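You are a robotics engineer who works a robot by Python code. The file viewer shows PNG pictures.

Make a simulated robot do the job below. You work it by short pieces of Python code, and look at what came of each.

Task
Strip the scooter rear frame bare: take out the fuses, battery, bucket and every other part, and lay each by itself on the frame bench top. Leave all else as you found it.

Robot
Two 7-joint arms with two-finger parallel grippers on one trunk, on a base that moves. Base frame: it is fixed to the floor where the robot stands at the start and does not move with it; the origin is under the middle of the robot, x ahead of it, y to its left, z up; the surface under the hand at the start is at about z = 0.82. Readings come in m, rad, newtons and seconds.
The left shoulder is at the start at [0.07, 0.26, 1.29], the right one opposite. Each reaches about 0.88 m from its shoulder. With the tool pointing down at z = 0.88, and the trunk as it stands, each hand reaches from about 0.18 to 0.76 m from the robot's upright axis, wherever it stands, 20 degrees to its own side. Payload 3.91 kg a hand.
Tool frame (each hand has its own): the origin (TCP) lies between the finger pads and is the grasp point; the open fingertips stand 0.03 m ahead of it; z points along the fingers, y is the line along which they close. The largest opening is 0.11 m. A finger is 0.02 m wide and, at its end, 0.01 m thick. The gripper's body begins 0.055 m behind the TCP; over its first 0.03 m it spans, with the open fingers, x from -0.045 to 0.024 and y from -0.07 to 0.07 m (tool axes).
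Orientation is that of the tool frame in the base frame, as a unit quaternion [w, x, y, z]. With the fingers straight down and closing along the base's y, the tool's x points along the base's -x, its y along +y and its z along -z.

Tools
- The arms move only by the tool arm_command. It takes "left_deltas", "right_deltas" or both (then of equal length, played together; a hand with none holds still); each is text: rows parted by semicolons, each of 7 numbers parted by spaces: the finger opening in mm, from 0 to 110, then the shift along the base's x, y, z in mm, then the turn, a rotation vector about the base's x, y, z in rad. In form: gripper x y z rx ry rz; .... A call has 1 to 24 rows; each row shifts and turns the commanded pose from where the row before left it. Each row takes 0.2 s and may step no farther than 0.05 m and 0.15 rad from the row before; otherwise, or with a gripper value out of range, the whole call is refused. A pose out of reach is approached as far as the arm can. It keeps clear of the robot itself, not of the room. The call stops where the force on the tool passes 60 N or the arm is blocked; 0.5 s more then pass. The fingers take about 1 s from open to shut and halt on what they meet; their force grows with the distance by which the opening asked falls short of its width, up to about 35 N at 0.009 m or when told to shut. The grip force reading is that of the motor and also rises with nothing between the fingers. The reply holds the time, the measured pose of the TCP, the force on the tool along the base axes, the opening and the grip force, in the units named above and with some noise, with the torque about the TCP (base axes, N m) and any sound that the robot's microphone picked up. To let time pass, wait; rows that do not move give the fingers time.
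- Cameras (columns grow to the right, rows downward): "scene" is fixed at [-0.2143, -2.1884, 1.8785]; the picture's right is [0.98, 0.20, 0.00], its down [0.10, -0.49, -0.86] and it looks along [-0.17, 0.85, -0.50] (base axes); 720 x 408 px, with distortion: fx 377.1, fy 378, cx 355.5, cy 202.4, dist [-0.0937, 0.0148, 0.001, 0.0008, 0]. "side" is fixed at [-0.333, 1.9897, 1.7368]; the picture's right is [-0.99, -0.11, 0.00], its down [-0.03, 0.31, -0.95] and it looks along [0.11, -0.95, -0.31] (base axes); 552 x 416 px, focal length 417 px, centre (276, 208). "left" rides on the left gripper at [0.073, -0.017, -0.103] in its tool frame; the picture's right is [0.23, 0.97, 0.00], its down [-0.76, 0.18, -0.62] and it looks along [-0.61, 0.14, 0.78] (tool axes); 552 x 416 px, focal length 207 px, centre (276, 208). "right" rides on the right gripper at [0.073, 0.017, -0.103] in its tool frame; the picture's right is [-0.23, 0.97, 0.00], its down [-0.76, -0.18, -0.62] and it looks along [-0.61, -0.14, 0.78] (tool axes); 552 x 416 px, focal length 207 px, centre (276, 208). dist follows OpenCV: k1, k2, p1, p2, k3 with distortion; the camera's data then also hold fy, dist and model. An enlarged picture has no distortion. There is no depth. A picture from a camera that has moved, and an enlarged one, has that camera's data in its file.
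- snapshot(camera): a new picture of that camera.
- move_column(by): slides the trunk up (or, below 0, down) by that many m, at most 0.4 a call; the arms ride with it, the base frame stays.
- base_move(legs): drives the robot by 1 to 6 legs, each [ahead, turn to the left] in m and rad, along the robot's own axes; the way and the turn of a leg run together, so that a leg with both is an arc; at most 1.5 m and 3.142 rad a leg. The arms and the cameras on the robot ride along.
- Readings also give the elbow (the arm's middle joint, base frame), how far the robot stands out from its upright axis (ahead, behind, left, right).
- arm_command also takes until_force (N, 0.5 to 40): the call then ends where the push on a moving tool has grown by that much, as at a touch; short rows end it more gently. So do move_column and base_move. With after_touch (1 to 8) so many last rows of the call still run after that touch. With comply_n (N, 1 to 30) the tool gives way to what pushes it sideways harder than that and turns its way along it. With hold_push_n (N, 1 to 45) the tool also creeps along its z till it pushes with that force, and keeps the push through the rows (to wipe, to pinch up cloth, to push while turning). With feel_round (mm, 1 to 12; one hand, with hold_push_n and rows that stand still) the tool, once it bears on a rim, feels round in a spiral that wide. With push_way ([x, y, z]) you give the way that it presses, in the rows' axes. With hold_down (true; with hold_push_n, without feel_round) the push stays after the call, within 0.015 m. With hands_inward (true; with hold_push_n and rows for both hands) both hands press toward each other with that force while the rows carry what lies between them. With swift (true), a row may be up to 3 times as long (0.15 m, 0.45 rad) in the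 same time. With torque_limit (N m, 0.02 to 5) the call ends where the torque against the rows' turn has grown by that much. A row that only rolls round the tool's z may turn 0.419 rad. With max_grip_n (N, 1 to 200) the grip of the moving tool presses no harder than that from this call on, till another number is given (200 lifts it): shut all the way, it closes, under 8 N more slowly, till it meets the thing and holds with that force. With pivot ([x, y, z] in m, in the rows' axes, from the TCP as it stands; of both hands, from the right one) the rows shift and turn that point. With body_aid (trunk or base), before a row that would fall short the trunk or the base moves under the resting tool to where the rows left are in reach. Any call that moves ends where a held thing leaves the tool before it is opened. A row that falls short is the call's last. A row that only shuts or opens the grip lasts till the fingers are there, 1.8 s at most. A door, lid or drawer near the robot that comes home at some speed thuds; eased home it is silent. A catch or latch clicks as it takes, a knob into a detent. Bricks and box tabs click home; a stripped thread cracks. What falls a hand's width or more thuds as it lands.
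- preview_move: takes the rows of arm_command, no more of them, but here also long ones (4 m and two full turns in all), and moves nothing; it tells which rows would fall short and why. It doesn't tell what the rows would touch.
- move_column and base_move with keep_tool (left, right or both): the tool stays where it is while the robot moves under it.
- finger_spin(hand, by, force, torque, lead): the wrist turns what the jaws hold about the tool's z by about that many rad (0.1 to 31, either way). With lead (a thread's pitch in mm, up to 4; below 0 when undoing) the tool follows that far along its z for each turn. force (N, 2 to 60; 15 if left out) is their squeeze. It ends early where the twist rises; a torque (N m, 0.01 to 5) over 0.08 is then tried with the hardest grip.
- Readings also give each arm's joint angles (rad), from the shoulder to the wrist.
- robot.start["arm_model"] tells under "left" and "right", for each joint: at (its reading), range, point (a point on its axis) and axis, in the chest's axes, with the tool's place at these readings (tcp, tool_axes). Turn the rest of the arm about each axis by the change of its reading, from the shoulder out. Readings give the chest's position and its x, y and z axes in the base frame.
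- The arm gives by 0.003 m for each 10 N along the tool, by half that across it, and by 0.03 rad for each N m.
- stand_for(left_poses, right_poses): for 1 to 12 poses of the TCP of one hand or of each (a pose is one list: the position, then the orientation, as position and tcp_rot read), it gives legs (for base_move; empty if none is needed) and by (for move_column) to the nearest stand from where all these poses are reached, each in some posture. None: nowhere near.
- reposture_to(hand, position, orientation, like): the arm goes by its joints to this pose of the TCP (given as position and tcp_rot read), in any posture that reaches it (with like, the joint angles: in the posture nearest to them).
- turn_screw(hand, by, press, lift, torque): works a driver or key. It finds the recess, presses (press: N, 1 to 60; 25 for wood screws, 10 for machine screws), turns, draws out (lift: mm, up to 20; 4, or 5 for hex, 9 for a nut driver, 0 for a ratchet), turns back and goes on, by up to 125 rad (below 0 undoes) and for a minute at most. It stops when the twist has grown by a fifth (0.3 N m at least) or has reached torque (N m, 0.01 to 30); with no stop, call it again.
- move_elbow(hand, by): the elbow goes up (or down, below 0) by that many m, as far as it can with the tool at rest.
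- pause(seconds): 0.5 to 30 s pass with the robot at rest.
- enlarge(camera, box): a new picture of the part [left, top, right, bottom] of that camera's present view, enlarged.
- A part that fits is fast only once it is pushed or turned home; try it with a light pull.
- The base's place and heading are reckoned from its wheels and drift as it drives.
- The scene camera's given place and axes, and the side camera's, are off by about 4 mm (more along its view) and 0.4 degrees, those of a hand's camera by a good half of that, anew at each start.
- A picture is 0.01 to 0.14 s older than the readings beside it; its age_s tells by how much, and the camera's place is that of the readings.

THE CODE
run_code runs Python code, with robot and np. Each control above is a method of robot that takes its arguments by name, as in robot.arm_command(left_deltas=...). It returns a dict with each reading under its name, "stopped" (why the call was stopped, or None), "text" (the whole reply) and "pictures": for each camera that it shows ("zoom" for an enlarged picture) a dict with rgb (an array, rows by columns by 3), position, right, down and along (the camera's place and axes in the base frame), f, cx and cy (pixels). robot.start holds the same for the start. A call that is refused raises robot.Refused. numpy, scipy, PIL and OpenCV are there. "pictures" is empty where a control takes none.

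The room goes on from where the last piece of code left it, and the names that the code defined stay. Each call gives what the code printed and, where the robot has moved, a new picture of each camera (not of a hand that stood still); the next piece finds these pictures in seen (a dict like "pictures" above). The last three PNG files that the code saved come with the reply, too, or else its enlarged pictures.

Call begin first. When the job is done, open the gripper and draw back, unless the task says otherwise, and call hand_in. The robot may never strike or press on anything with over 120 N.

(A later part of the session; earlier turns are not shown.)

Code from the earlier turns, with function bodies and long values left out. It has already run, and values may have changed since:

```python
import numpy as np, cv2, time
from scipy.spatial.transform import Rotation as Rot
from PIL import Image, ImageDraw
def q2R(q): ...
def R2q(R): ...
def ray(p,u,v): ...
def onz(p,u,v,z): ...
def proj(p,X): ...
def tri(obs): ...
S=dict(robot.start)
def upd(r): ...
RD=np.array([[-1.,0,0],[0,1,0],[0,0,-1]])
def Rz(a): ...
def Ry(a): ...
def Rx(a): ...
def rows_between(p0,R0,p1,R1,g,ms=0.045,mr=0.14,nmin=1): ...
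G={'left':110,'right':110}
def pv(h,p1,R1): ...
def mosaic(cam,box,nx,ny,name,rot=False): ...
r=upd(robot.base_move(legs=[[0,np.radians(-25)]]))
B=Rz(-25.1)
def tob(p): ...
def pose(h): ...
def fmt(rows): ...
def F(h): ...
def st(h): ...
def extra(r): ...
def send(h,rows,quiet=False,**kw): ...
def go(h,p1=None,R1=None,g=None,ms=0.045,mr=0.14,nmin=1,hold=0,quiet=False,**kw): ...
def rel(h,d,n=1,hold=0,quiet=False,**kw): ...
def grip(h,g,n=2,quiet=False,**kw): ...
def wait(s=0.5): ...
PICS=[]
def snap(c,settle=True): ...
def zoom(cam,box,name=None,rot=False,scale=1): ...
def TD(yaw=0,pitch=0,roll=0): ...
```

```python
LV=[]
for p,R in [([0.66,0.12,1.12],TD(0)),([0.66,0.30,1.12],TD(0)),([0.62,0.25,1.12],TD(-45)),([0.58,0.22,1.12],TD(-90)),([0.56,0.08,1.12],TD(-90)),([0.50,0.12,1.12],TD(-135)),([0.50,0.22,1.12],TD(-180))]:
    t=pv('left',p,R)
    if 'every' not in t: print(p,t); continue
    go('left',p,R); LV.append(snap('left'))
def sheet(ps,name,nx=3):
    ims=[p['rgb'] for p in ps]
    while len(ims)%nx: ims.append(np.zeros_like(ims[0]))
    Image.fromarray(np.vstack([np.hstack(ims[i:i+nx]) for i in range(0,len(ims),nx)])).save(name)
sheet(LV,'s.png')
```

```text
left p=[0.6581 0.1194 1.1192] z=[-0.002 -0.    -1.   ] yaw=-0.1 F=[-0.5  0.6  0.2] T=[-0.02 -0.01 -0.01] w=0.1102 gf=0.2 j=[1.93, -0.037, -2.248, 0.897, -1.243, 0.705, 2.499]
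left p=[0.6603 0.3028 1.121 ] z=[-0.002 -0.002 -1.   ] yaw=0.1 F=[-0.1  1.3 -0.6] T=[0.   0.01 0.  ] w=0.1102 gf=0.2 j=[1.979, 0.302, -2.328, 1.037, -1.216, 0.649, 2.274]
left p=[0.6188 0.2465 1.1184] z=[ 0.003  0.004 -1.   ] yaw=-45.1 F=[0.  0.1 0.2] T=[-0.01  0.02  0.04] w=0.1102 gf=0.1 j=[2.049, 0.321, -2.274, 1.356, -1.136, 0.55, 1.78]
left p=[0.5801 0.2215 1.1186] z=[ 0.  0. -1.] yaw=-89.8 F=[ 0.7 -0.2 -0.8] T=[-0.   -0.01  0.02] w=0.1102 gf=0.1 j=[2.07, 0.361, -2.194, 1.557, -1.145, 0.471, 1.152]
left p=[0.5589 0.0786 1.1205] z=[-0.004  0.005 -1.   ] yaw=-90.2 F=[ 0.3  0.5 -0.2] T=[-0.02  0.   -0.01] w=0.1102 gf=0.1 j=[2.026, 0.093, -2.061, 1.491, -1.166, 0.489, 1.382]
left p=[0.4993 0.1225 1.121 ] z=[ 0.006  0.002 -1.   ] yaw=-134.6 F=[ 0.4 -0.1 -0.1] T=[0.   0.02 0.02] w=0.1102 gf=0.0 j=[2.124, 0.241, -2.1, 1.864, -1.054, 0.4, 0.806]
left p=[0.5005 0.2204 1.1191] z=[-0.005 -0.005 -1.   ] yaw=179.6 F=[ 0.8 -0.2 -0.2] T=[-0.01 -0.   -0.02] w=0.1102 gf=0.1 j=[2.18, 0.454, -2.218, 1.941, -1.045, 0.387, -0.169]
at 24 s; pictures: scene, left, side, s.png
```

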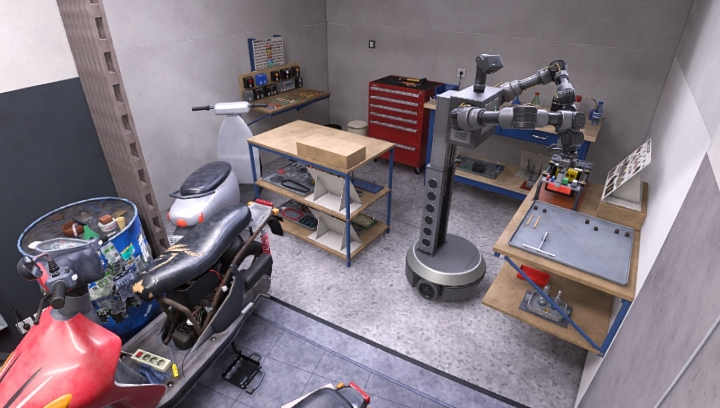

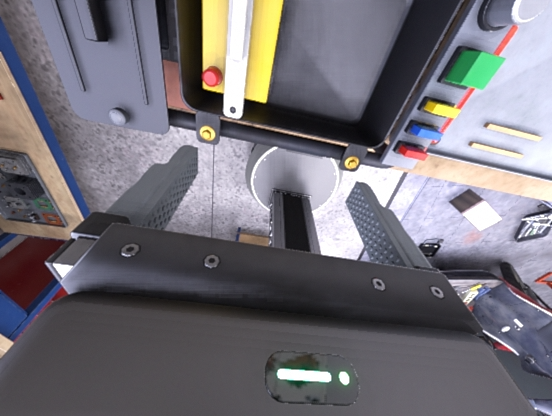

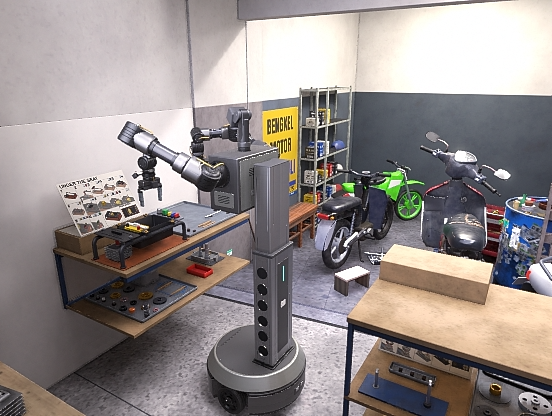

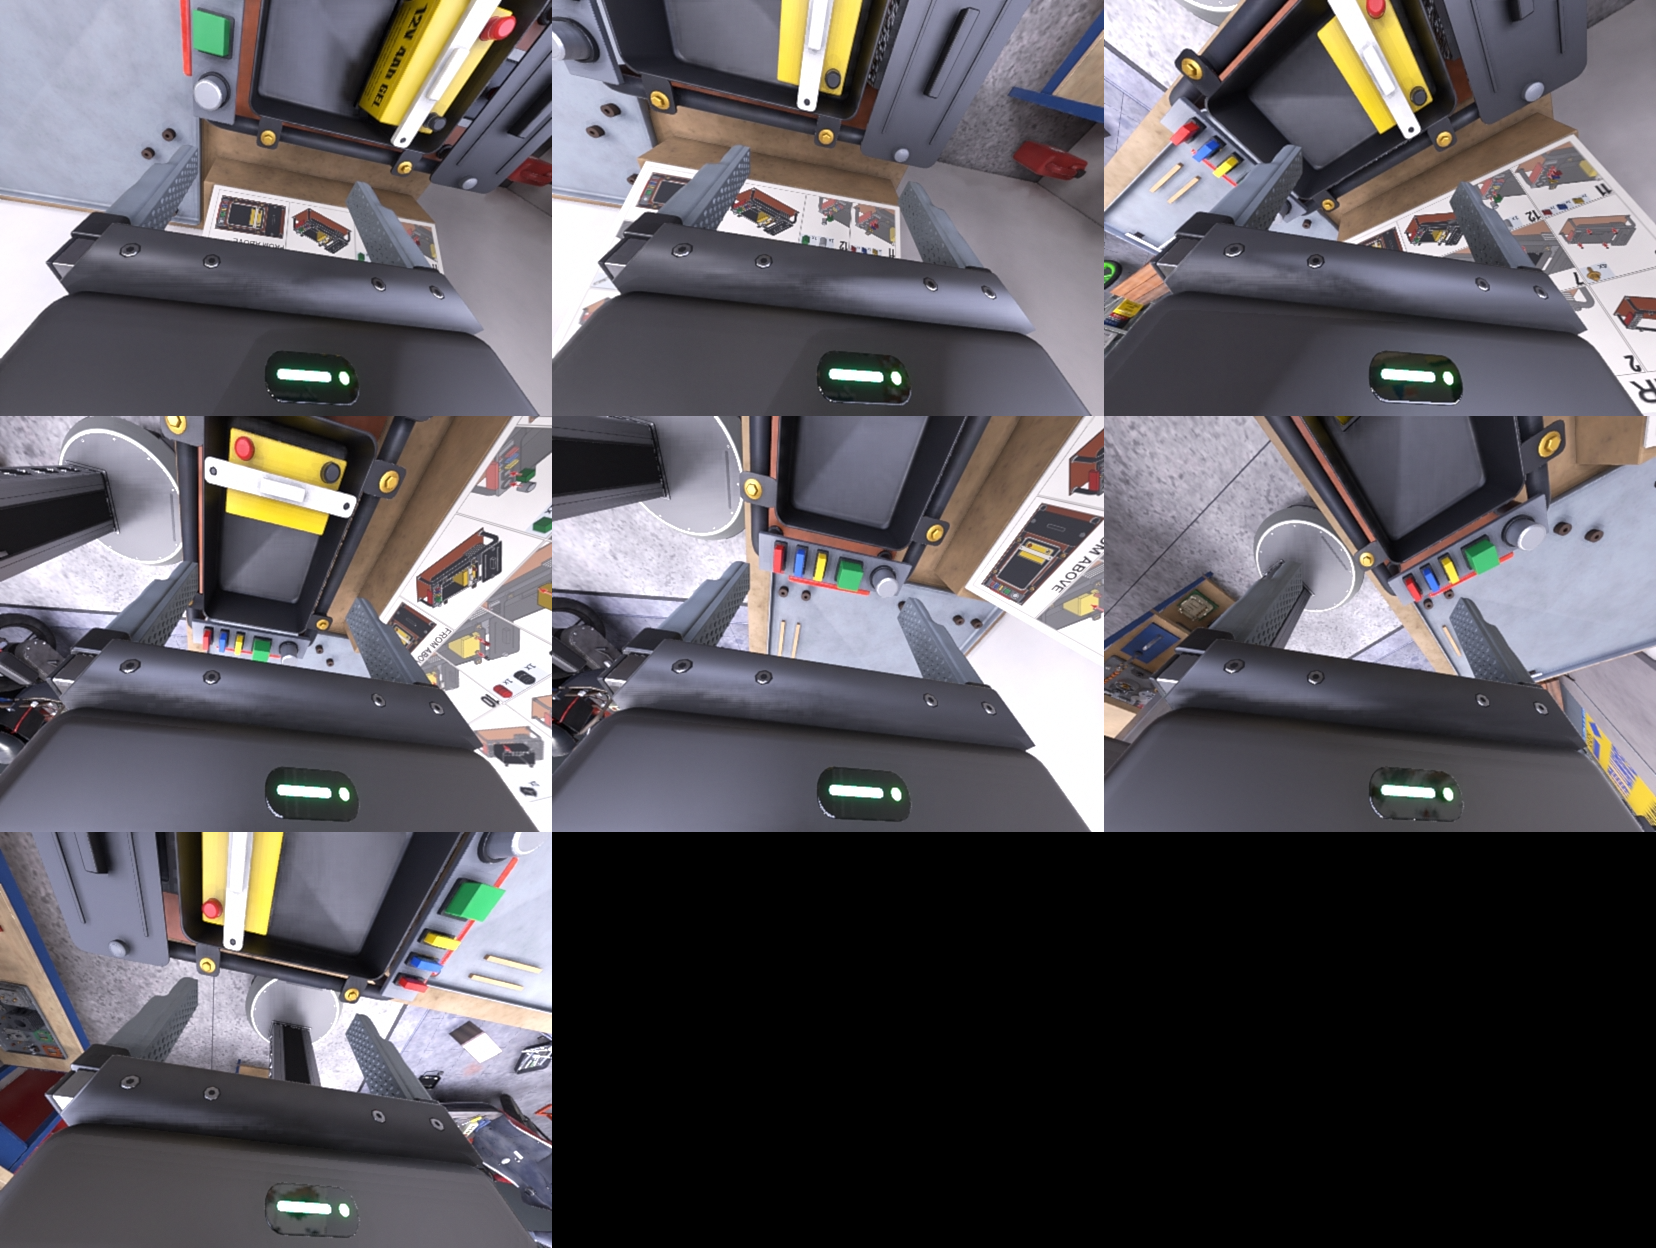

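```python
from scipy.optimize import least_squares
from scipy import ndimage as ndi
def blob(p,uv,kind,rad=14):
    im=p['rgb'].astype(float); u,v=int(round(uv[0])),int(round(uv[1]))
    if u<rad or v<rad-4 or u>im.shape[1]-rad or v>im.shape[0]-rad: return None
    v0=max(0,v-rad); sub=im[v0:v+rad+1,u-rad:u+rad+1]
    sub=cv2.resize(sub,None,fx=4,fy=4,interpolation=cv2.INTER_CUBIC)
    R_,G_,B_=sub[...,0],sub[...,1],sub[...,2]
    if kind=='gold': m=((R_+G_)/2-B_>45)&(G_>0.6*R_)&(R_>120)
    elif kind=='dark':
        m=sub.mean(2)<150
    if kind=='gold': m=ndi.binary_fill_holes(ndi.binary_closing(m,iterations=3))
    lab,n=ndi.label(m)
    best=None
    for i in range(1,n+1):
        ys,xs=np.nonzero(lab==i)
        if len(ys)<60: continue
        if xs.min()==0 or ys.min()==0 or xs.max()==m.shape[1]-1 or ys.max()==m.shape[0]-1: continue
        c=np.array([(xs.mean()+.5)/4+u-rad,(ys.mean()+.5)/4+v0])
        d=np.linalg.norm(c-uv)
        if best is None or d<best[0]: best=(d,c,len(ys)/16)
    return None if best is None or best[0]>7 else best[1]
P0={'bNL':B.T@[0.5561,0.0772,0.961],'bNR':B.T@[0.4765,-0.0928,0.961],'bFR':B.T@[0.6652,-0.1811,0.961],'bFL':B.T@[0.7459,-0.0108,0.961]}
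P0['hF']=tri([(LV[1],255,102),(LV[3],346,90)])[0]; P0['hN']=tri([(LV[6],233,110),(LV[3],213,55)])[0]
print(P0)
OBS=[]
for i,p in enumerate(LV):
    for n,X in P0.items():
        uv=proj(p,X)
        if uv[1]>225: continue
        c=blob(p,uv,'gold' if n[0]=='b' else 'dark',18 if n[0]=='b' else 10)
        if c is not None: OBS.append((i,n,c)); print(i,n,uv,c)
```

```text
{'bNL': array([0.4708, 0.3058, 0.961 ]), 'bNR': array([0.4709, 0.1181, 0.961 ]), 'bFR': array([0.6792, 0.1182, 0.961 ]), 'bFL': array([0.68  , 0.3066, 0.961 ]), 'hF': array([0.6347, 0.2773, 1.0002]), 'hN': array([0.502 , 0.2712, 0.9609])}
0 bFR [271.1784 137.343 ] [268.2153 137.8078]
0 bFL [402.4255 168.5013] [404.8981 167.7138]
1 bFR [113.8082 100.7809] [107.8451 100.2039]
1 bFL [273.8764 138.8429] [274.2118 136.5921]
1 hF [254.6525 101.7578] [255.0136 102.2146]
2 bFR [226.8986 200.2773] [224.2534 204.7327]
2 bFL [341.9598 137.8347] [340.1831 139.0952]
2 hF [309.2912 129.3894] [307.2242 129.8207]
3 bFR [321.8579 204.0005] [322.657  208.5202]
3 bFL [389.3363  63.0073] [388.9357  65.7217]
3 hF [346.3014  89.6194] [346.4971  90.3175]
3 hN [212.3198  54.9692] [213.3702  55.1246]
4 bFR [381.7423 110.9647] [382.9459 117.1642]
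5 bFR [440.898   22.8519] [445.2955  28.1595]
6 bNL [202.6851 129.0956] [207.6897 133.2512]
6 hN [232.981  109.3877] [232.8633 110.038 ]
at 24 s; pictures: none, as the robot has not moved
```

```python
def blob(p,uv,kind,rad=14,tol=10):
    im=p['rgb'].astype(np.float32); u,v=int(round(uv[0])),int(round(uv[1]))
    if u<3 or v<3 or u>im.shape[1]-3 or v>im.shape[0]-3: return None
    v0=max(0,v-rad);u0=max(0,u-rad); sub=im[v0:v+rad+1,u0:u+rad+1]
    sub=cv2.resize(sub,None,fx=4,fy=4,interpolation=cv2.INTER_CUBIC)
    R_,G_,B_=sub[...,0],sub[...,1],sub[...,2]
    if kind=='gold': m=((R_+G_)/2-B_>60)&(G_>0.65*R_)&(R_>140)
    elif kind=='dark': m=sub.mean(2)<150
    elif kind=='collar': m=(sub.mean(2)<115)
    if kind!='dark': m=ndi.binary_fill_holes(ndi.binary_closing(m,iterations=3))
    lab,n=ndi.label(m)
    best=None
    for i in range(1,n+1):
        ys,xs=np.nonzero(lab==i)
        if len(ys)<60: continue
        if xs.min()==0 or ys.min()==0 or xs.max()==m.shape[1]-1 or ys.max()==m.shape[0]-1: continue
        c=np.array([(xs.mean()+.5)/4+u0,(ys.mean()+.5)/4+v0])
        d=np.linalg.norm(c-uv)
        if best is None or d<best[0]: best=(d,c,len(ys)/16)
    return None if best is None or best[0]>tol else best[1]
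OBS=[]
for i,p in enumerate(LV):
    for n,X in P0.items():
        uv=proj(p,X)
        if uv[1]>225: continue
        if n=='hF': uv=proj(p,[0.64,0.273,0.975])
        c=blob(p,uv,'gold' if n[0]=='b' else 'dark',24 if n[0]=='b' else 16,13)
        if c is not None: OBS.append((i,n,c)); print(i,n,uv,c)
def fixcam(p,x):
    # x: rotation (camera axes) and shift (camera axes)
    A=np.column_stack([p['right'],p['down'],p['along']]); U,_,Vt=np.linalg.svd(A); A=U@Vt
    q=dict(p); A2=A@Rot.from_rotvec(x[:3]).as_matrix()
    q['position']=p['position']+A@x[3:6]; q['right'],q['down'],q['along']=A2.T
    return q
def BA(views,obs,P0,x0=None):
    names=sorted(set(n for _,n,_ in obs)); 
    def res(z):
        cs=[fixcam(p,z[:6]) for p in views]
        r=[(proj(cs[i],z[6+3*names.index(n):9+3*names.index(n)])-c)/0.5 for i,n,c in obs]
        return np.concatenate(r+[z[:3]/np.radians(0.25),z[3:6]/0.002])
    s=least_squares(res,np.concatenate([np.zeros(6)]+[P0[n] for n in names]),loss='soft_l1',x_scale=0.001)
    r=res(s.x)[:-6].reshape(-1,2)*0.5
    print('cam',np.degrees(s.x[:3]),s.x[3:6]*1000,'rms',np.sqrt((r**2).mean()),'max',np.abs(r).max())
    return s.x[:6],{n:s.x[6+3*i:9+3*i] for i,n in enumerate(names)},r
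xl,PP,r=BA(LV,OBS,P0)
for n in PP: print(n,PP[n])
for o,e in zip(OBS,r): print(o[0],o[1],e)
```

```text
0 bFR [271.1784 137.343 ] [268.2426 137.7281]
0 bFL [402.4255 168.5013] [404.9182 167.6581]
0 hF [403.1685 139.1538] [403.0033 140.3233]
1 bFR [113.8082 100.7809] [107.8624 100.1188]
1 bFL [273.8764 138.8429] [274.24   136.4793]
1 hF [251.8089 100.8857] [255.0136 102.2146]
2 bNR [95.1109 62.1508] [87.9078 68.7765]
2 bFR [226.8986 200.2773] [224.2434 204.6975]
2 bFL [341.9598 137.8347] [340.1996 139.0539]
2 hF [305.238  128.2368] [307.2242 129.8207]
3 bFR [321.8579 204.0005] [322.6145 208.5186]
3 bFL [389.3363  63.0073] [388.8827  65.7214]
3 hF [342.8511  91.2665] [346.4971  90.3175]
3 hN [212.3198  54.9692] [213.3702  55.1246]
4 bNR [200.3133  63.2588] [201.111   73.1139]
4 bFR [381.7423 110.9647] [382.8798 117.185 ]
5 bNR [259.6675 136.7822] [263.445  144.1093]
5 bFR [440.898   22.8519] [445.1679  28.1826]
6 bNL [202.6851 129.0956] [207.7028 133.2618]
6 bNR [343.0196 159.9032] [351.7275 162.6478]
6 hN [232.981  109.3877] [232.8633 110.038 ]
cam [ 0.1677  0.0291 -0.0266] [-1.7583  0.6191  0.6079] rms 0.5336962174813156 max 1.4833268380270397
bFL [0.6767 0.3037 0.9657]
bFR [0.6793 0.113  0.9655]
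bNL [0.4931 0.2852 1.0268]
bNR [0.472  0.1101 0.9688]
hF [0.6423 0.2738 0.9722]
hN [0.5035 0.2716 0.9703]
0 bFR [0.1254 0.0404]
0 bFL [0.0497 0.0614]
0 hF [0.0513 0.0305]
1 bFR [-0.1919  0.2846]
1 bFL [-0.7712  0.6302]
1 hF [-1.0456  0.4307]
2 bNR [ 0.1191 -0.0964]
2 bFR [ 0.5276 -1.0872]
2 bFL [ 0.908  -0.8226]
2 hF [ 0.6989 -1.0564]
3 bFR [-0.3142 -0.0367]
3 bFL [-0.3786  0.1186]
3 hF [-0.3143  0.1169]
3 hN [-0.0951  0.01  ]
4 bNR [-0.2502  0.0036]
4 bFR [-0.346  -0.5797]
5 bNR [ 1.4833 -0.2382]
5 bFR [1.1947 0.4664]
6 bNL [-0.  0.]
6 bNR [0.0114 0.3845]
6 hN [ 0.0049 -0.1034]
at 24 s; pictures: none, as the robot has not moved
```

```python
dB=Rz(0.8); B=Rz(-24.3)
for p in PICS:
    for k in('position','right','down','along','tp'): p[k]=dB.T@p[k]
    p['tR']=dB.T@p['tR']
CAL={'left':xl,'right':np.zeros(6)}
def C(p): return fixcam(p,CAL[p['cam']]) if p['cam'] in CAL else p
def ortho(p,z,ur,vr,s=4000,grid=0.01,lab=2):
    p=C(p)
    H=int((ur[1]-ur[0])*s);W=int((vr[1]-vr[0])*s)
    U,V=np.meshgrid(ur[1]-(np.arange(H)+.5)/s,vr[1]-(np.arange(W)+.5)/s,indexing='ij')
    d=np.stack([U,V,np.full_like(U,z)],-1)-p['position']; zz=d@p['along']
    mx=p['cx']+p['f']*(d@p['right'])/zz-.5; my=p['cy']+p['f']*(d@p['down'])/zz-.5
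    mx[zz<0]=-10
    im=Image.fromarray(cv2.remap(p['rgb'],mx.astype(np.float32),my.astype(np.float32),cv2.INTER_CUBIC))
    if grid:
        dr=ImageDraw.Draw(im,'RGBA')
        for k in range(int(np.ceil(ur[0]/grid)),int(ur[1]/grid)+1):
            y=(ur[1]-k*grid)*s; dr.line([0,y,W,y],fill=(0,255,255,110 if k%lab==0 else 45))
            if k%lab==0: dr.text((2,y-11),'%d'%round(k*grid*1000),fill=(255,0,255,255))
        for k in range(int(np.ceil(vr[0]/grid)),int(np.floor(vr[1]/grid))+1):
            x=(vr[1]-k*grid)*s; dr.line([x,0,x,H],fill=(0,255,255,110 if k%lab==0 else 45))
            if k%lab==0: dr.text((x+2,2),'%d'%round(k*grid*1000),fill=(255,0,255,255))
    return np.array(im)
def save(ims,name,ax=1):
    if not isinstance(ims,list): ims=[ims]
    Image.fromarray(np.concatenate(ims,ax)).save(name)
for n in PP: print(n,dB.T@PP[n])
save([ortho(LV[i],0.985,(0.45,0.72),(0.02,0.13),3500) for i in (0,4,5,6)],'o1.png')
save([ortho(LV[i],0.972,(0.44,0.72),(0.2,0.44),2500) for i in (1,3,6)],'o2.png')
```

```text
bFL [0.6809 0.2942 0.9657]
bFR [0.6808 0.1035 0.9655]
bNL [0.497  0.2783 1.0268]
bNR [0.4735 0.1035 0.9688]
hF [0.646  0.2648 0.9722]
hN [0.5072 0.2646 0.9703]
at 24 s; pictures: o1.png, o2.png
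```

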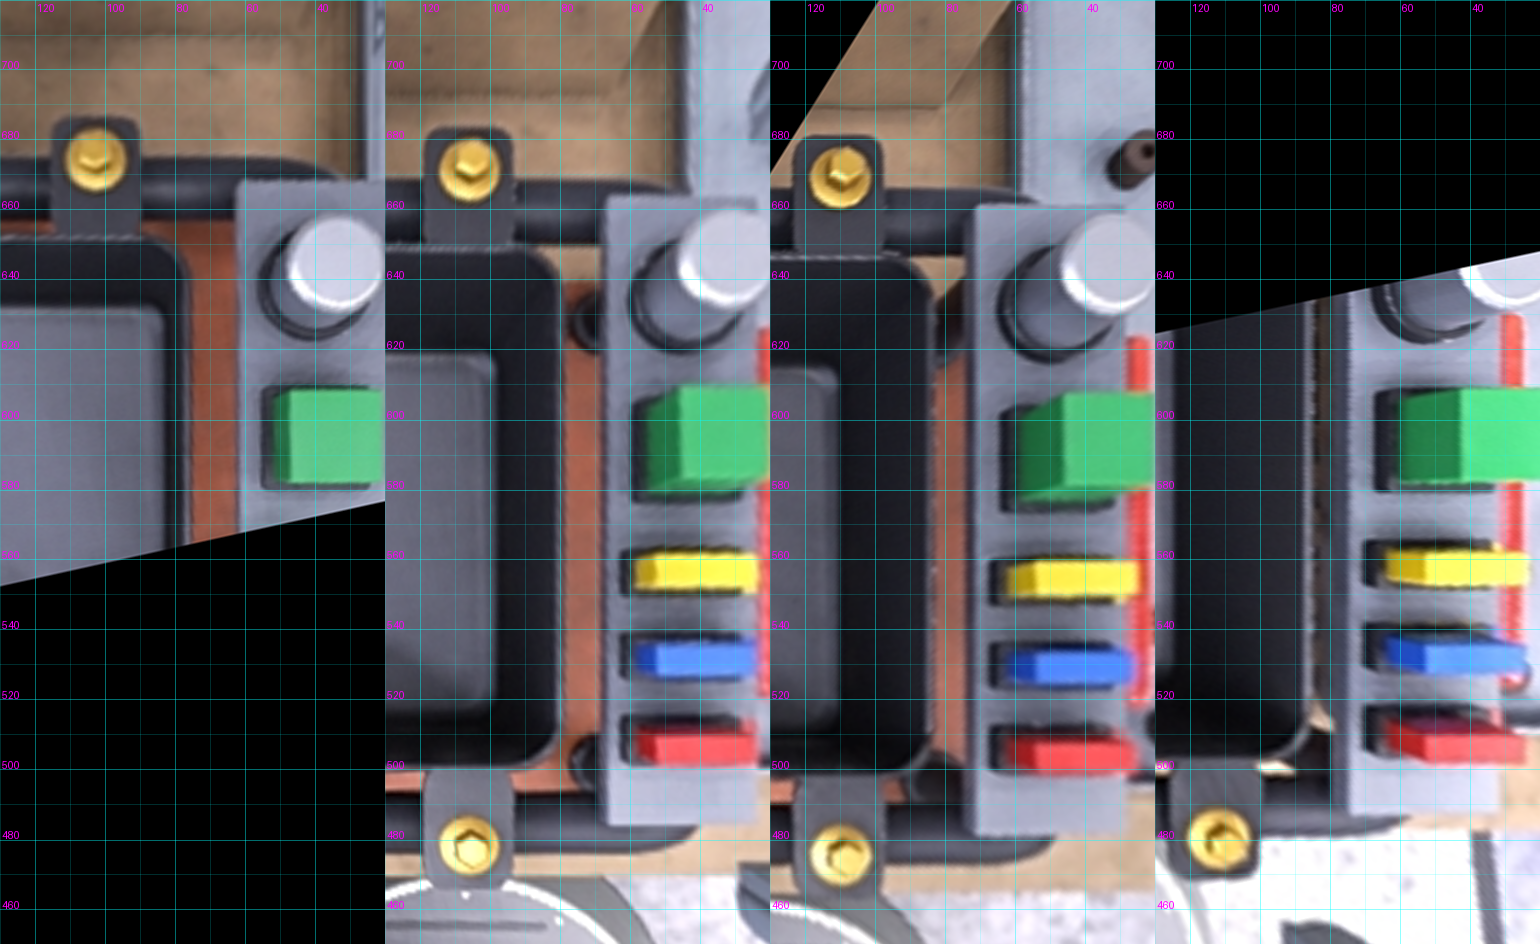

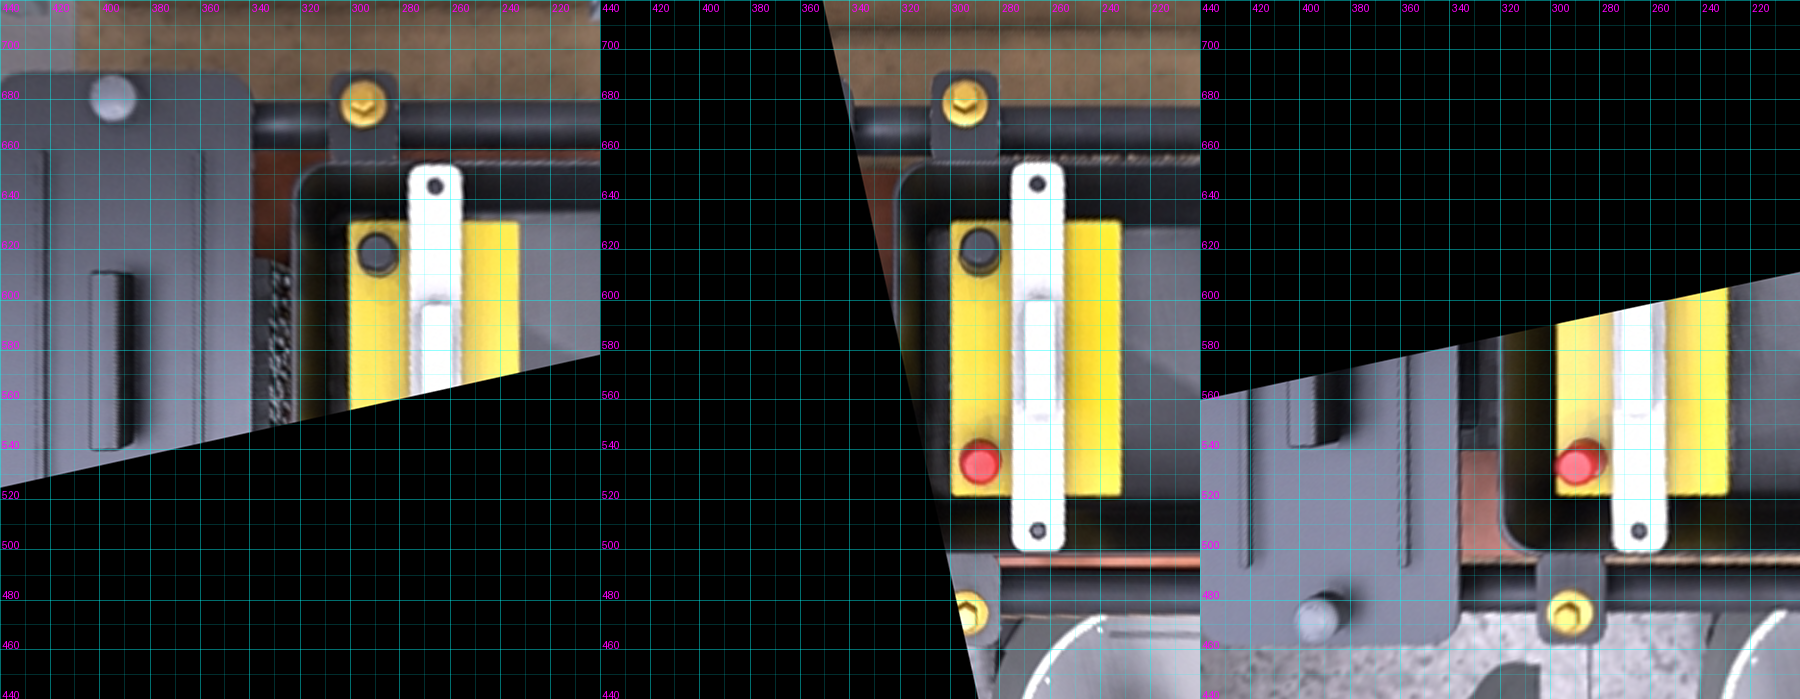

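```python
go('left',[0.52,0.40,1.14],TD(-90))
RV=[]
for p,R in [([0.62,-0.38,1.03],TD(0)),([0.60,-0.14,1.06],TD(0)),([0.72,-0.25,1.05],TD(0,10)),([0.60,-0.12,1.08],TD(45)),([0.60,-0.30,1.03],TD(90)),([0.60,-0.05,1.10],TD(90)),([0.58,0.08,1.11],TD(90)),([0.50,-0.02,1.10],TD(135)),([0.50,-0.12,1.08],TD(180)),([0.50,-0.38,1.03],TD(180))]:
    t=pv('right',p,R)
    if 'every' not in t: print(p,t); continue
    go('right',p,R); RV.append(snap('right'))
sheet(RV,'s.png')
```

```text
left p=[0.5191 0.3996 1.1406] z=[-0.01  -0.005 -1.   ] yaw=-90.2 F=[-0.1  0.5 -0.1] T=[-0.01  0.02 -0.02] w=0.1102 gf=0.1 j=[2.213, 0.812, -2.246, 1.731, -1.326, 0.401, 0.831]
right p=[ 0.6196 -0.3806  1.0311] z=[-0.003 -0.003 -1.   ] yaw=-0.3 F=[ 0.7 -0.3 -0.4] T=[0.04 0.03 0.01] w=0.1102 gf=0.2 j=[1.815, 0.548, -2.149, 1.187, -1.23, 0.358, 2.203]
right p=[ 0.5999 -0.1388  1.0581] z=[ 0.004  0.001 -1.   ] yaw=0.2 F=[-0.4  0.1 -0.2] T=[-0.01  0.03 -0.03] w=0.1102 gf=0.0 j=[1.838, 0.185, -2.0, 1.339, -1.257, 0.337, 2.705]
right p=[ 0.7196 -0.251   1.0498] z=[ 0.172  0.007 -0.985] yaw=0.2 F=[-0.1  0.7 -0.7] T=[0.01 0.   0.  ] w=0.1102 gf=0.1 j=[1.765, 0.185, -2.175, 0.808, -1.117, 0.424, 2.269]
right p=[ 0.5989 -0.1201  1.0805] z=[ 0.003 -0.001 -1.   ] yaw=44.9 F=[ 0.1  0.9 -0.6] T=[-0.   -0.02  0.01] w=0.1102 gf=0.1 j=[1.943, 0.11, -2.142, 1.347, -1.127, 0.471, 2.011]
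right p=[ 0.5999 -0.3019  1.0297] z=[ 0.     0.004 -1.   ] yaw=89.9 F=[-0.9  0.6 -0.5] T=[0.03 0.03 0.03] w=0.1102 gf=0.0 j=[1.873, 0.473, -2.21, 1.415, -1.112, 0.342, 0.927]
right p=[ 0.603  -0.0482  1.1009] z=[ 0.  0. -1.] yaw=90.2 F=[0.4 0.1 0.6] T=[ 0.    0.02 -0.02] w=0.1102 gf=0.1 j=[1.923, -0.061, -2.054, 1.14, -1.255, 0.529, 1.183]
[0.58, 0.08, 1.11] right hand would fall short: row 2 (row 2: joint 2 at its end (1 is at the shoulder); short by 0.003 m and 0.0 rad; the last pose is in reach with the trunk moved by 0.05 m; with body_aid the robot looks for a place from which the rows are in reach)
right p=[ 0.4978 -0.02    1.0978] z=[ 0.006 -0.003 -1.   ] yaw=135.2 F=[-0.4  0.1 -0.3] T=[ 0.03 -0.02 -0.01] w=0.1102 gf=0.2 j=[2.004, -0.003, -1.974, 1.653, -1.136, 0.394, 0.855]
right p=[ 0.4988 -0.1206  1.0808] z=[ 0.002 -0.002 -1.   ] yaw=179.8 F=[ 0.2  0.6 -0.3] T=[-0.   -0.02  0.  ] w=0.1102 gf=0.1 j=[2.053, 0.208, -2.136, 1.845, -1.014, 0.333, 0.017]
right p=[ 0.4994 -0.3796  1.0305] z=[-0.004  0.001 -1.   ] yaw=180.0 F=[ 0.  -0.1 -0.4] T=[-0.01  0.   -0.04] w=0.1102 gf=0.1 j=[1.967, 0.803, -2.218, 1.829, -1.162, 0.178, -0.613]
at 48 s; pictures: scene, right, left, side, s.png
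```

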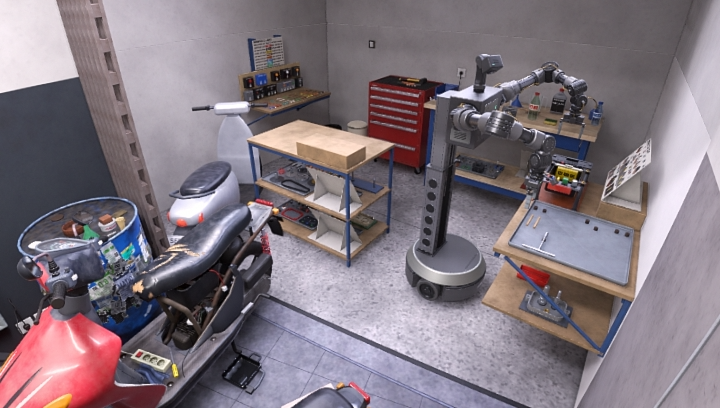

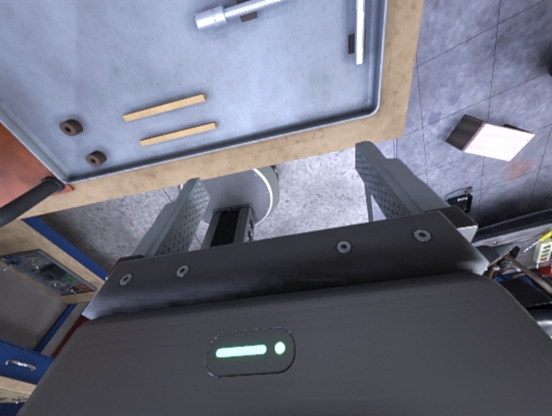

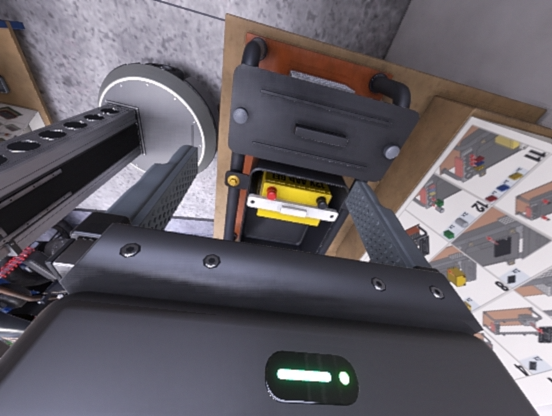

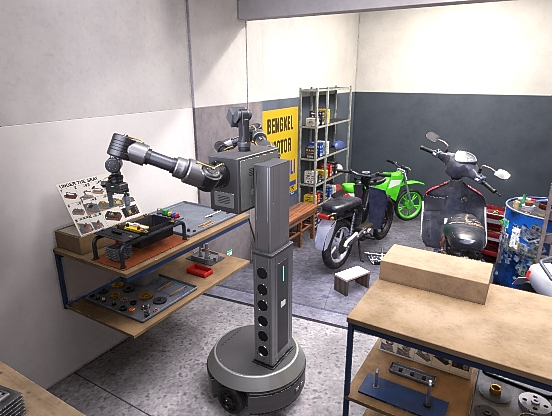

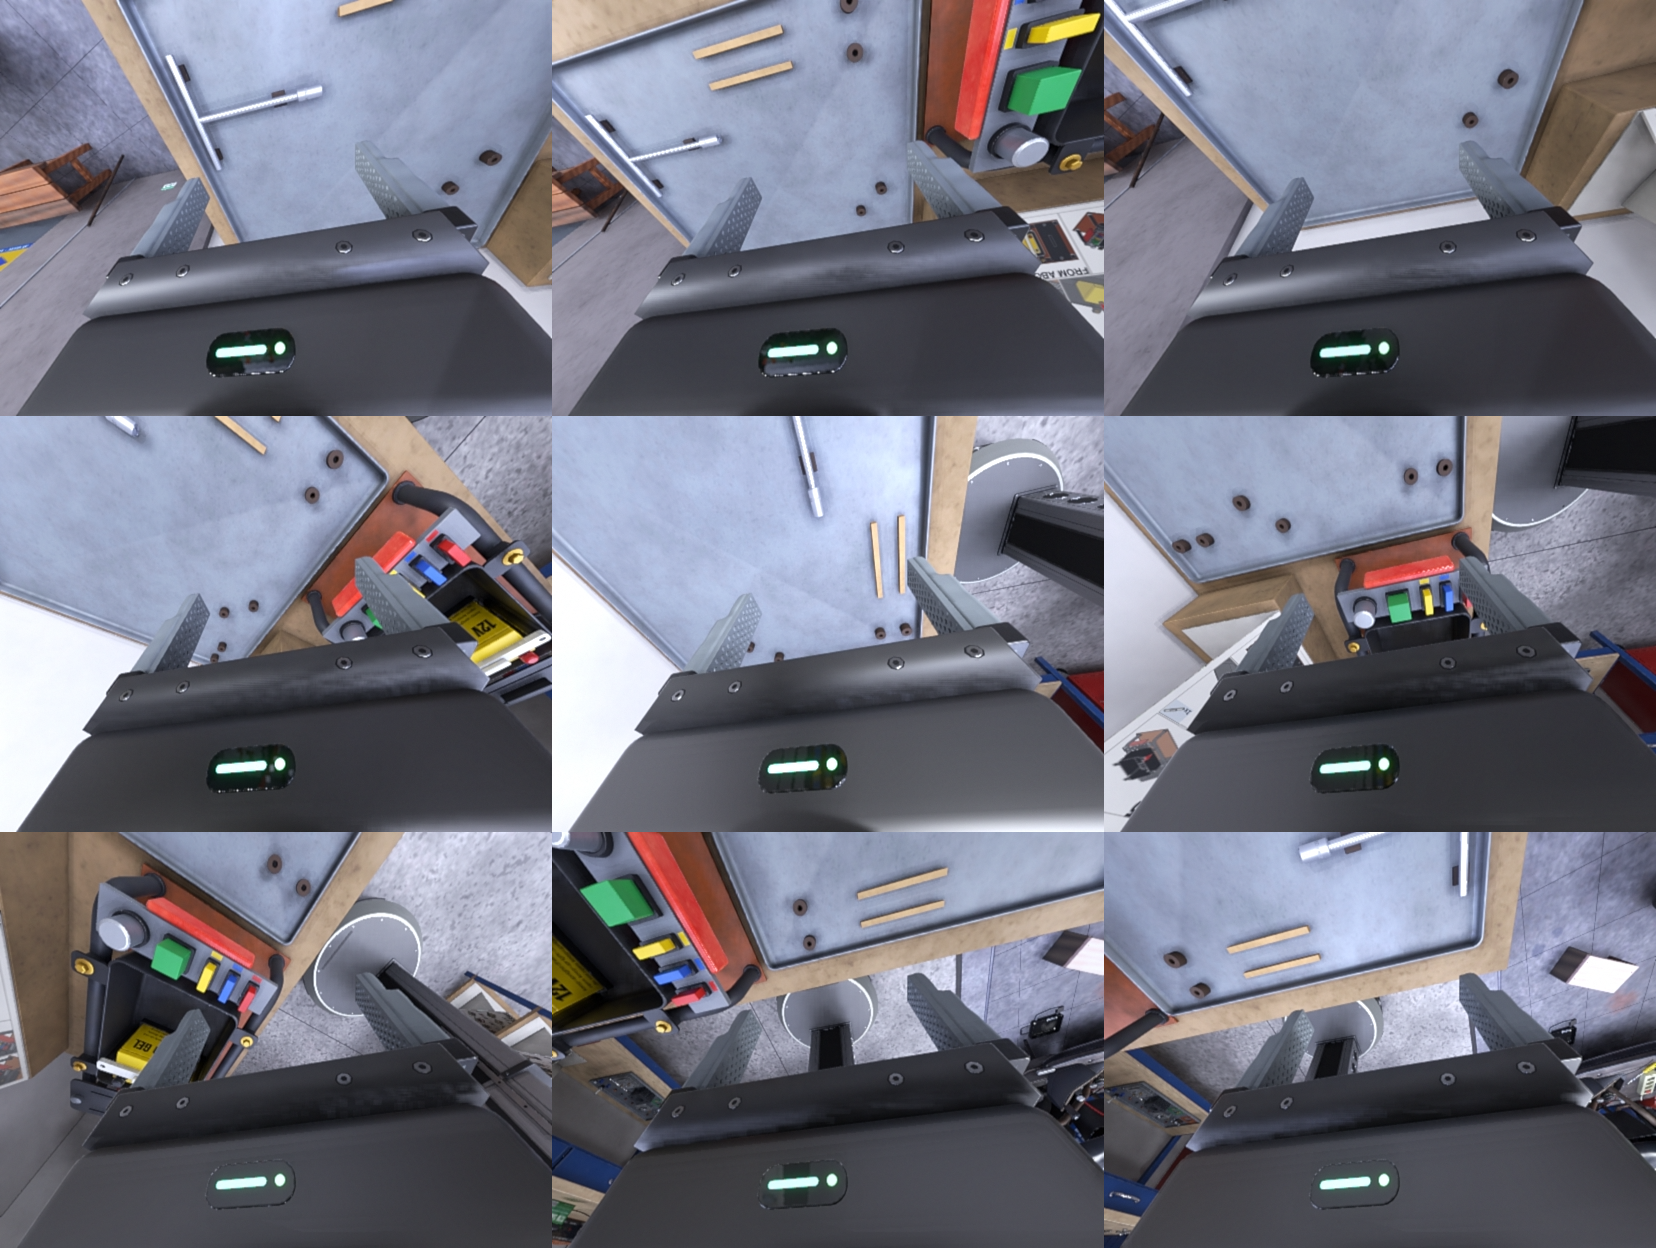

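```python
P1={'c1':tri([(RV[3],335,43),(RV[7],258,111),(RV[8],96,158)])[0],'c2':tri([(RV[3],312,79),(RV[7],248,75),(RV[1],303,52)])[0],
    'c3':tri([(RV[2],404,79),(RV[5],180,109),(RV[0],490,157)])[0],'c4':tri([(RV[2],366,120),(RV[5],138,87),(RV[0],450,188)])[0],
    'c5':onz(RV[5],101,124,0.83),'c6':onz(RV[5],77,130,0.83),
    'bNR':np.array([0.4735,0.1035,0.966]),'bFR':np.array([0.6808,0.1035,0.966])}
print(P1)
OB2=[]
for i,p in enumerate(RV):
    for n,X in P1.items():
        uv=proj(p,X)
        if uv[1]>222 or (X-p['position'])@p['along']<0: continue
        c=blob(p,uv,'gold' if n[0]=='b' else 'collar',24 if n[0]=='b' else 17,6)
        if c is not None: OB2.append((i,n,c))
xr,PR,r=BA(RV,OB2,P1)
for n in PR: print(n,PR[n])
for o,e in zip(OB2,r): print(o[0],o[1],e)
CAL['right']=xr
def omos(ps,z,ur,vr,s,grid=0.02,lab=5):
    out=None
    for p in ps:
        q=dict(p); im=p['rgb'].copy()
        m=np.zeros(im.shape[:2],np.uint8)
        poly=[(0,0),(552,0),(552,200),(440,205),(380,140),(350,140),(350,195),(375,215),(215,235),(212,175),(180,175),(120,255),(0,270)] if p['cam']=='right' else [(0,0),(552,0),(552,270),(432,255),(372,175),(340,175),(337,235),(177,215),(202,195),(202,140),(172,140),(112,205),(0,200)]
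        cv2.fillPoly(m,[np.array(poly)],1); q['rgb']=np.maximum(im,1)*m[...,None]
        o=ortho(q,z,ur,vr,s,grid=0)
        if out is None: out=o
        else:
            e=ndi.binary_dilation(out.sum(2)==0,iterations=3); out[e]=o[e]
    im=Image.fromarray(out); dr=ImageDraw.Draw(im,'RGBA'); H,W=out.shape[:2]
    for k in range(int(np.ceil(ur[0]/grid)),int(ur[1]/grid)+1):
        y=(ur[1]-k*grid)*s; dr.line([0,y,W,y],fill=(0,255,255,130 if k%lab==0 else 45))
        if k%lab==0: dr.text((2,y-11),'%d'%round(k*grid*1000),fill=(255,0,255,255))
    for k in range(int(np.ceil(vr[0]/grid)),int(np.floor(vr[1]/grid))+1):
        x=(vr[1]-k*grid)*s; dr.line([x,0,x,H],fill=(0,255,255,130 if k%lab==0 else 45))
        if k%lab==0: dr.text((x+2,2),'%d'%round(k*grid*1000),fill=(255,0,255,255))
    return np.array(im)
save(omos([RV[i] for i in (5,0,8,2,4,7)],0.828,(0.38,1.04),(-0.62,0.08),1500),'o1.png')
```

```text
{'c1': array([ 0.4979, -0.092 ,  0.8313]), 'c2': array([ 0.5454, -0.0867,  0.7935]), 'c3': array([ 0.7608, -0.0729,  0.8306]), 'c4': array([ 0.8093, -0.1171,  0.8295]), 'c5': array([ 0.9074, -0.0819,  0.83  ]), 'c6': array([ 0.9564, -0.0825,  0.83  ]), 'bNR': array([0.4735, 0.1035, 0.966 ]), 'bFR': array([0.6808, 0.1035, 0.966 ])}
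cam [-0.0537 -0.1207 -0.0261] [ 0.6499  1.2994 -0.5854] rms 1.4947384822660408 max 5.707977280272587
bFR [0.6779 0.1006 0.9692]
bNR [0.4678 0.1183 0.9512]
c1 [ 0.4972 -0.0917  0.8319]
c2 [ 0.5463 -0.0903  0.8205]
c3 [ 0.7637 -0.0721  0.8299]
c4 [ 0.8112 -0.1167  0.8297]
c5 [ 1.0102 -0.0683  0.7128]
c6 [ 0.95   -0.0802  0.8407]
0 c3 [0.0412 0.2114]
0 c4 [-0.1101  0.4027]
1 c1 [ 0.0958 -5.4174]
1 c2 [-0.1161 -0.437 ]
1 c3 [ 0.0877 -0.3453]
1 c4 [ 0.1021 -0.3533]
1 bFR [ 0.0005 -0.0022]
2 c3 [-0.1646 -0.1166]
2 c4 [ 0.0522 -0.2161]
2 c6 [-0.0413 -4.0186]
3 c1 [-0.0887  1.0007]
3 c2 [-0.3297  1.0009]
3 c3 [0.1787 0.7669]
3 c4 [0.2813 0.7543]
3 bNR [-0.2626  0.2567]
4 c1 [0.8851 0.0968]
5 c2 [-0.4834  0.2302]
5 c3 [-0.0114 -0.2393]
5 c4 [-0.0291 -0.3817]
5 c5 [0. 0.]
5 c6 [-0.3975  0.226 ]
5 bNR [ 3.7301 -0.0509]
6 c1 [-3.6825 -4.0867]
6 c2 [ 0.2251 -0.0769]
6 bNR [-0.5886  1.9133]
6 bFR [-0.0015 -0.0014]
7 c1 [0.6845 0.8842]
7 c2 [0.1304 0.413 ]
7 bNR [ 0.6925 -0.0973]
8 c1 [ 0.0601 -5.708 ]
at 48 s; pictures: o1.png
```

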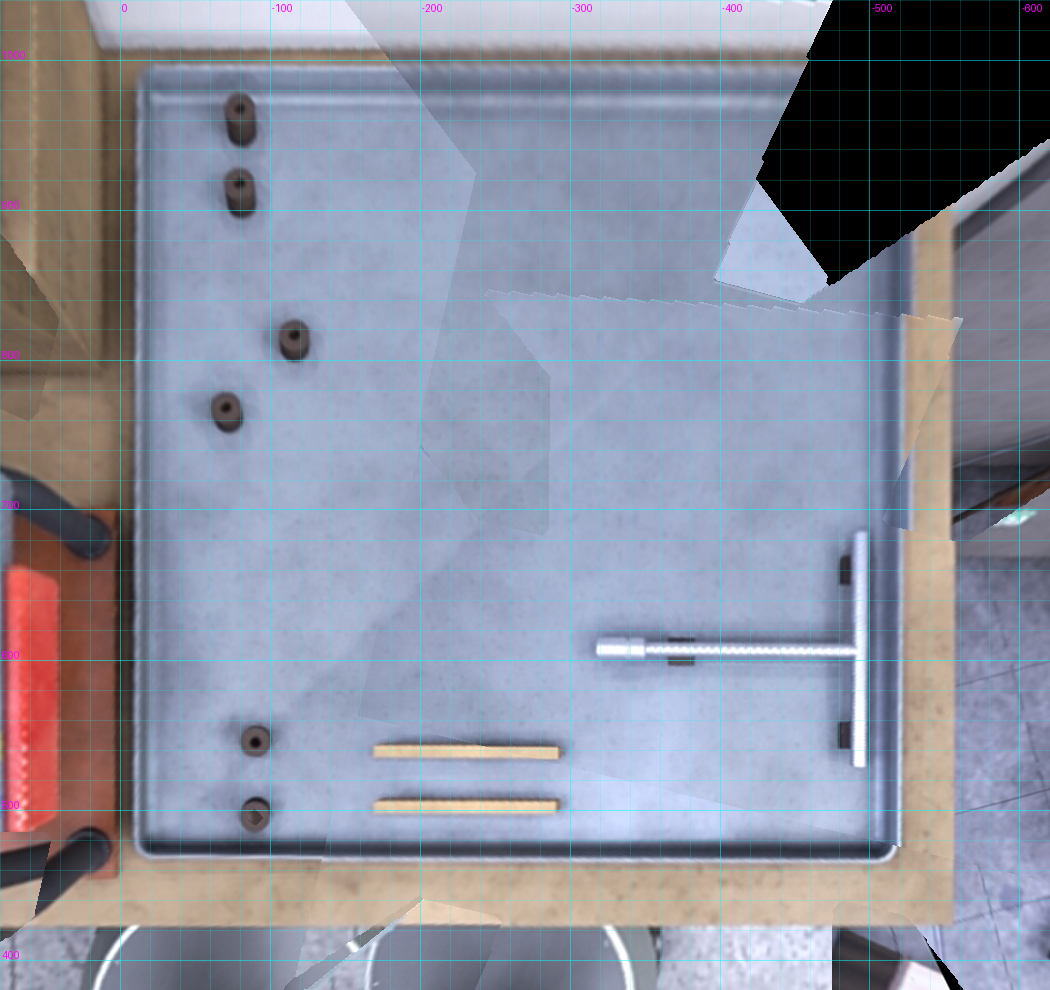

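```python
go('right',[0.62,-0.2,1.03],TD(90),g=0)
go('right',[0.66,-0.2,0.89],TD(0))
p=snap('right'); z=zoom('right',[184,100,368,238],'z1.png')
r=rel('right',[0,0,-0.05],n=12,until_force=3)
wait(0.5); print(st('right'))
rel('right',[0,0,0.06])
```

```text
right p=[ 0.6219 -0.2004  1.0309] z=[-0.006  0.002 -1.   ] yaw=89.9 F=[-0.5  1.  -0.4] T=[ 0.01 -0.    0.01] w=0.0001 gf=26.0 j=[1.778, 0.262, -2.028, 1.229, -1.257, 0.328, 0.958]
right p=[ 0.6577 -0.2     0.8895] z=[-0.002 -0.    -1.   ] yaw=0.1 F=[ 0.6  0.1 -0.5] T=[ 0.01  0.02 -0.02] w=0.0001 gf=26.8 j=[1.403, 0.068, -1.841, 0.543, -1.281, 0.15, 2.075]
  >> stopped in row 11 (right hand): the force on the tool changed by as much as was asked; the commanded pose now lies on the row's line, as far along as the tool got
STOPPED stopped in row 11 (right hand): the force on the tool changed by as much as was asked; the commanded pose now lies on the row's line, as far along as the tool got
right p=[ 0.6598 -0.2006  0.8534] z=[-0.004 -0.001 -1.   ] yaw=0.2 F=[-0.2  0.4  1.4] T=[ 0.02 -0.04  0.02] w=0.0001 gf=25.8 j=[1.339, -0.038, -2.066, 0.342, -1.169, 0.361, 2.068]
right p=[ 0.6597 -0.2007  0.8534] z=[-0.004 -0.001 -1.   ] yaw=0.2 F=[-1.5 -0.3 -0.4] T=[ 0.    0.01 -0.03] w=0.0001 gf=26.3 j=[1.339, -0.038, -2.066, 0.342, -1.169, 0.36, 2.068]
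right p=[ 0.6587 -0.1998  0.9147] z=[-0.002 -0.    -1.   ] yaw=-0.0 F=[-0.1 -0.4  0.2] T=[ 0.03  0.   -0.02] w=0.0001 gf=26.4 j=[1.454, 0.099, -1.869, 0.642, -1.292, 0.175, 2.142]
at 59 s; pictures: scene, right, side, z1.png
```

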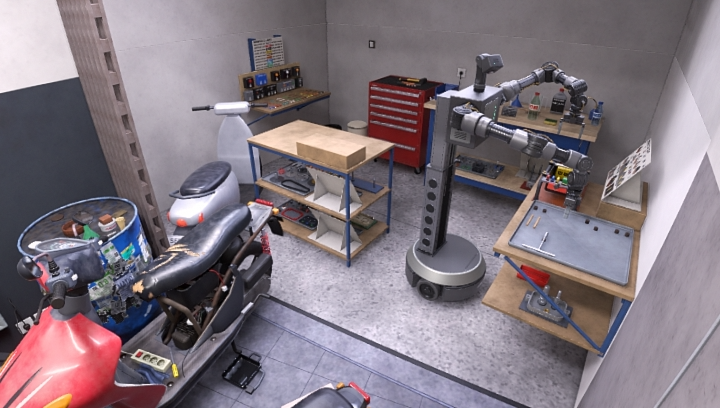

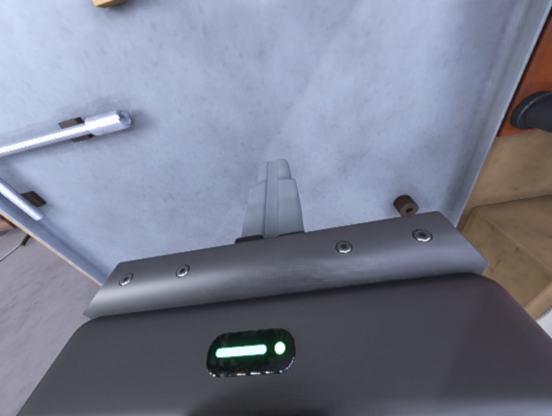

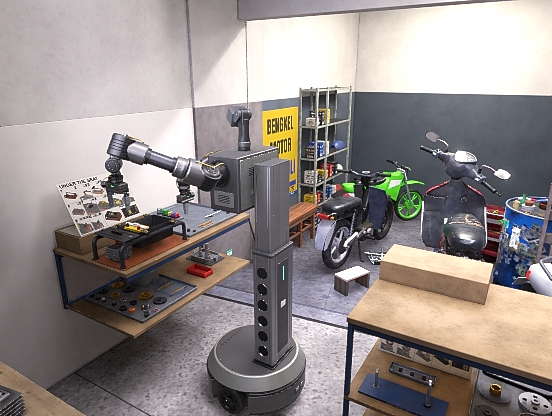

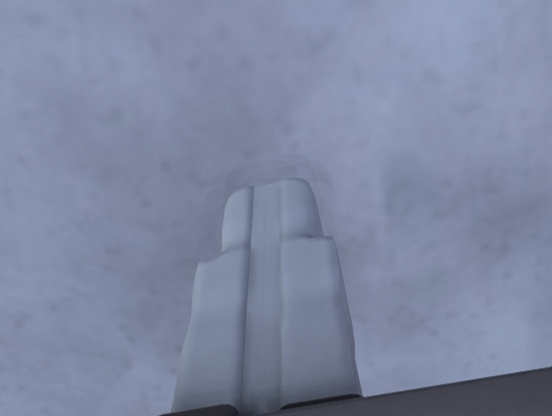

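```python
ZT=0.823
go('right',[0.52,-0.15,1.08],TD(0),g=50)
r=upd(robot.base_move(legs=[[0.10,0]])); extra(r); print(r['robot x, y, heading'],r['stands out'])
for p,R in [([0.506,0.036,1.05],TD(0)),([0.506,0.036,1.0],TD(0)),([0.643,0.036,1.0],TD(0)),([0.55,0.036,1.07],TD(90))]:
    print(pv('right',p,R))
```

```text
right p=[ 0.5209 -0.1501  1.0794] z=[ 0.003 -0.003 -1.   ] yaw=0.1 F=[-0.4  0.1  0.7] T=[0.01 0.02 0.01] w=0.05 gf=0.1 j=[1.918, 0.318, -1.946, 1.765, -1.251, 0.269, 2.985]
[0.0891, -0.0411, -0.433] [0.584, 0.284, 0.6, 0.419]
right hand would fall short: row 1, 2, 3 (row 1: joint 5, 7 at its end (1 is at the shoulder); short by 0.045 m and 0.0 rad; another posture of the arm reaches the last pose; with body_aid the robot looks for a place from which the rows are in reach)
right hand would fall short: row 1, 2, 3 (row 1: joint 5, 7 at its end (1 is at the shoulder); short by 0.046 m and 0.0 rad; another posture of the arm reaches the last pose; with body_aid the robot looks for a place from which the rows are in reach)
every row is in reach
every row is in reach
at 63 s; pictures: scene, right, left, side
```

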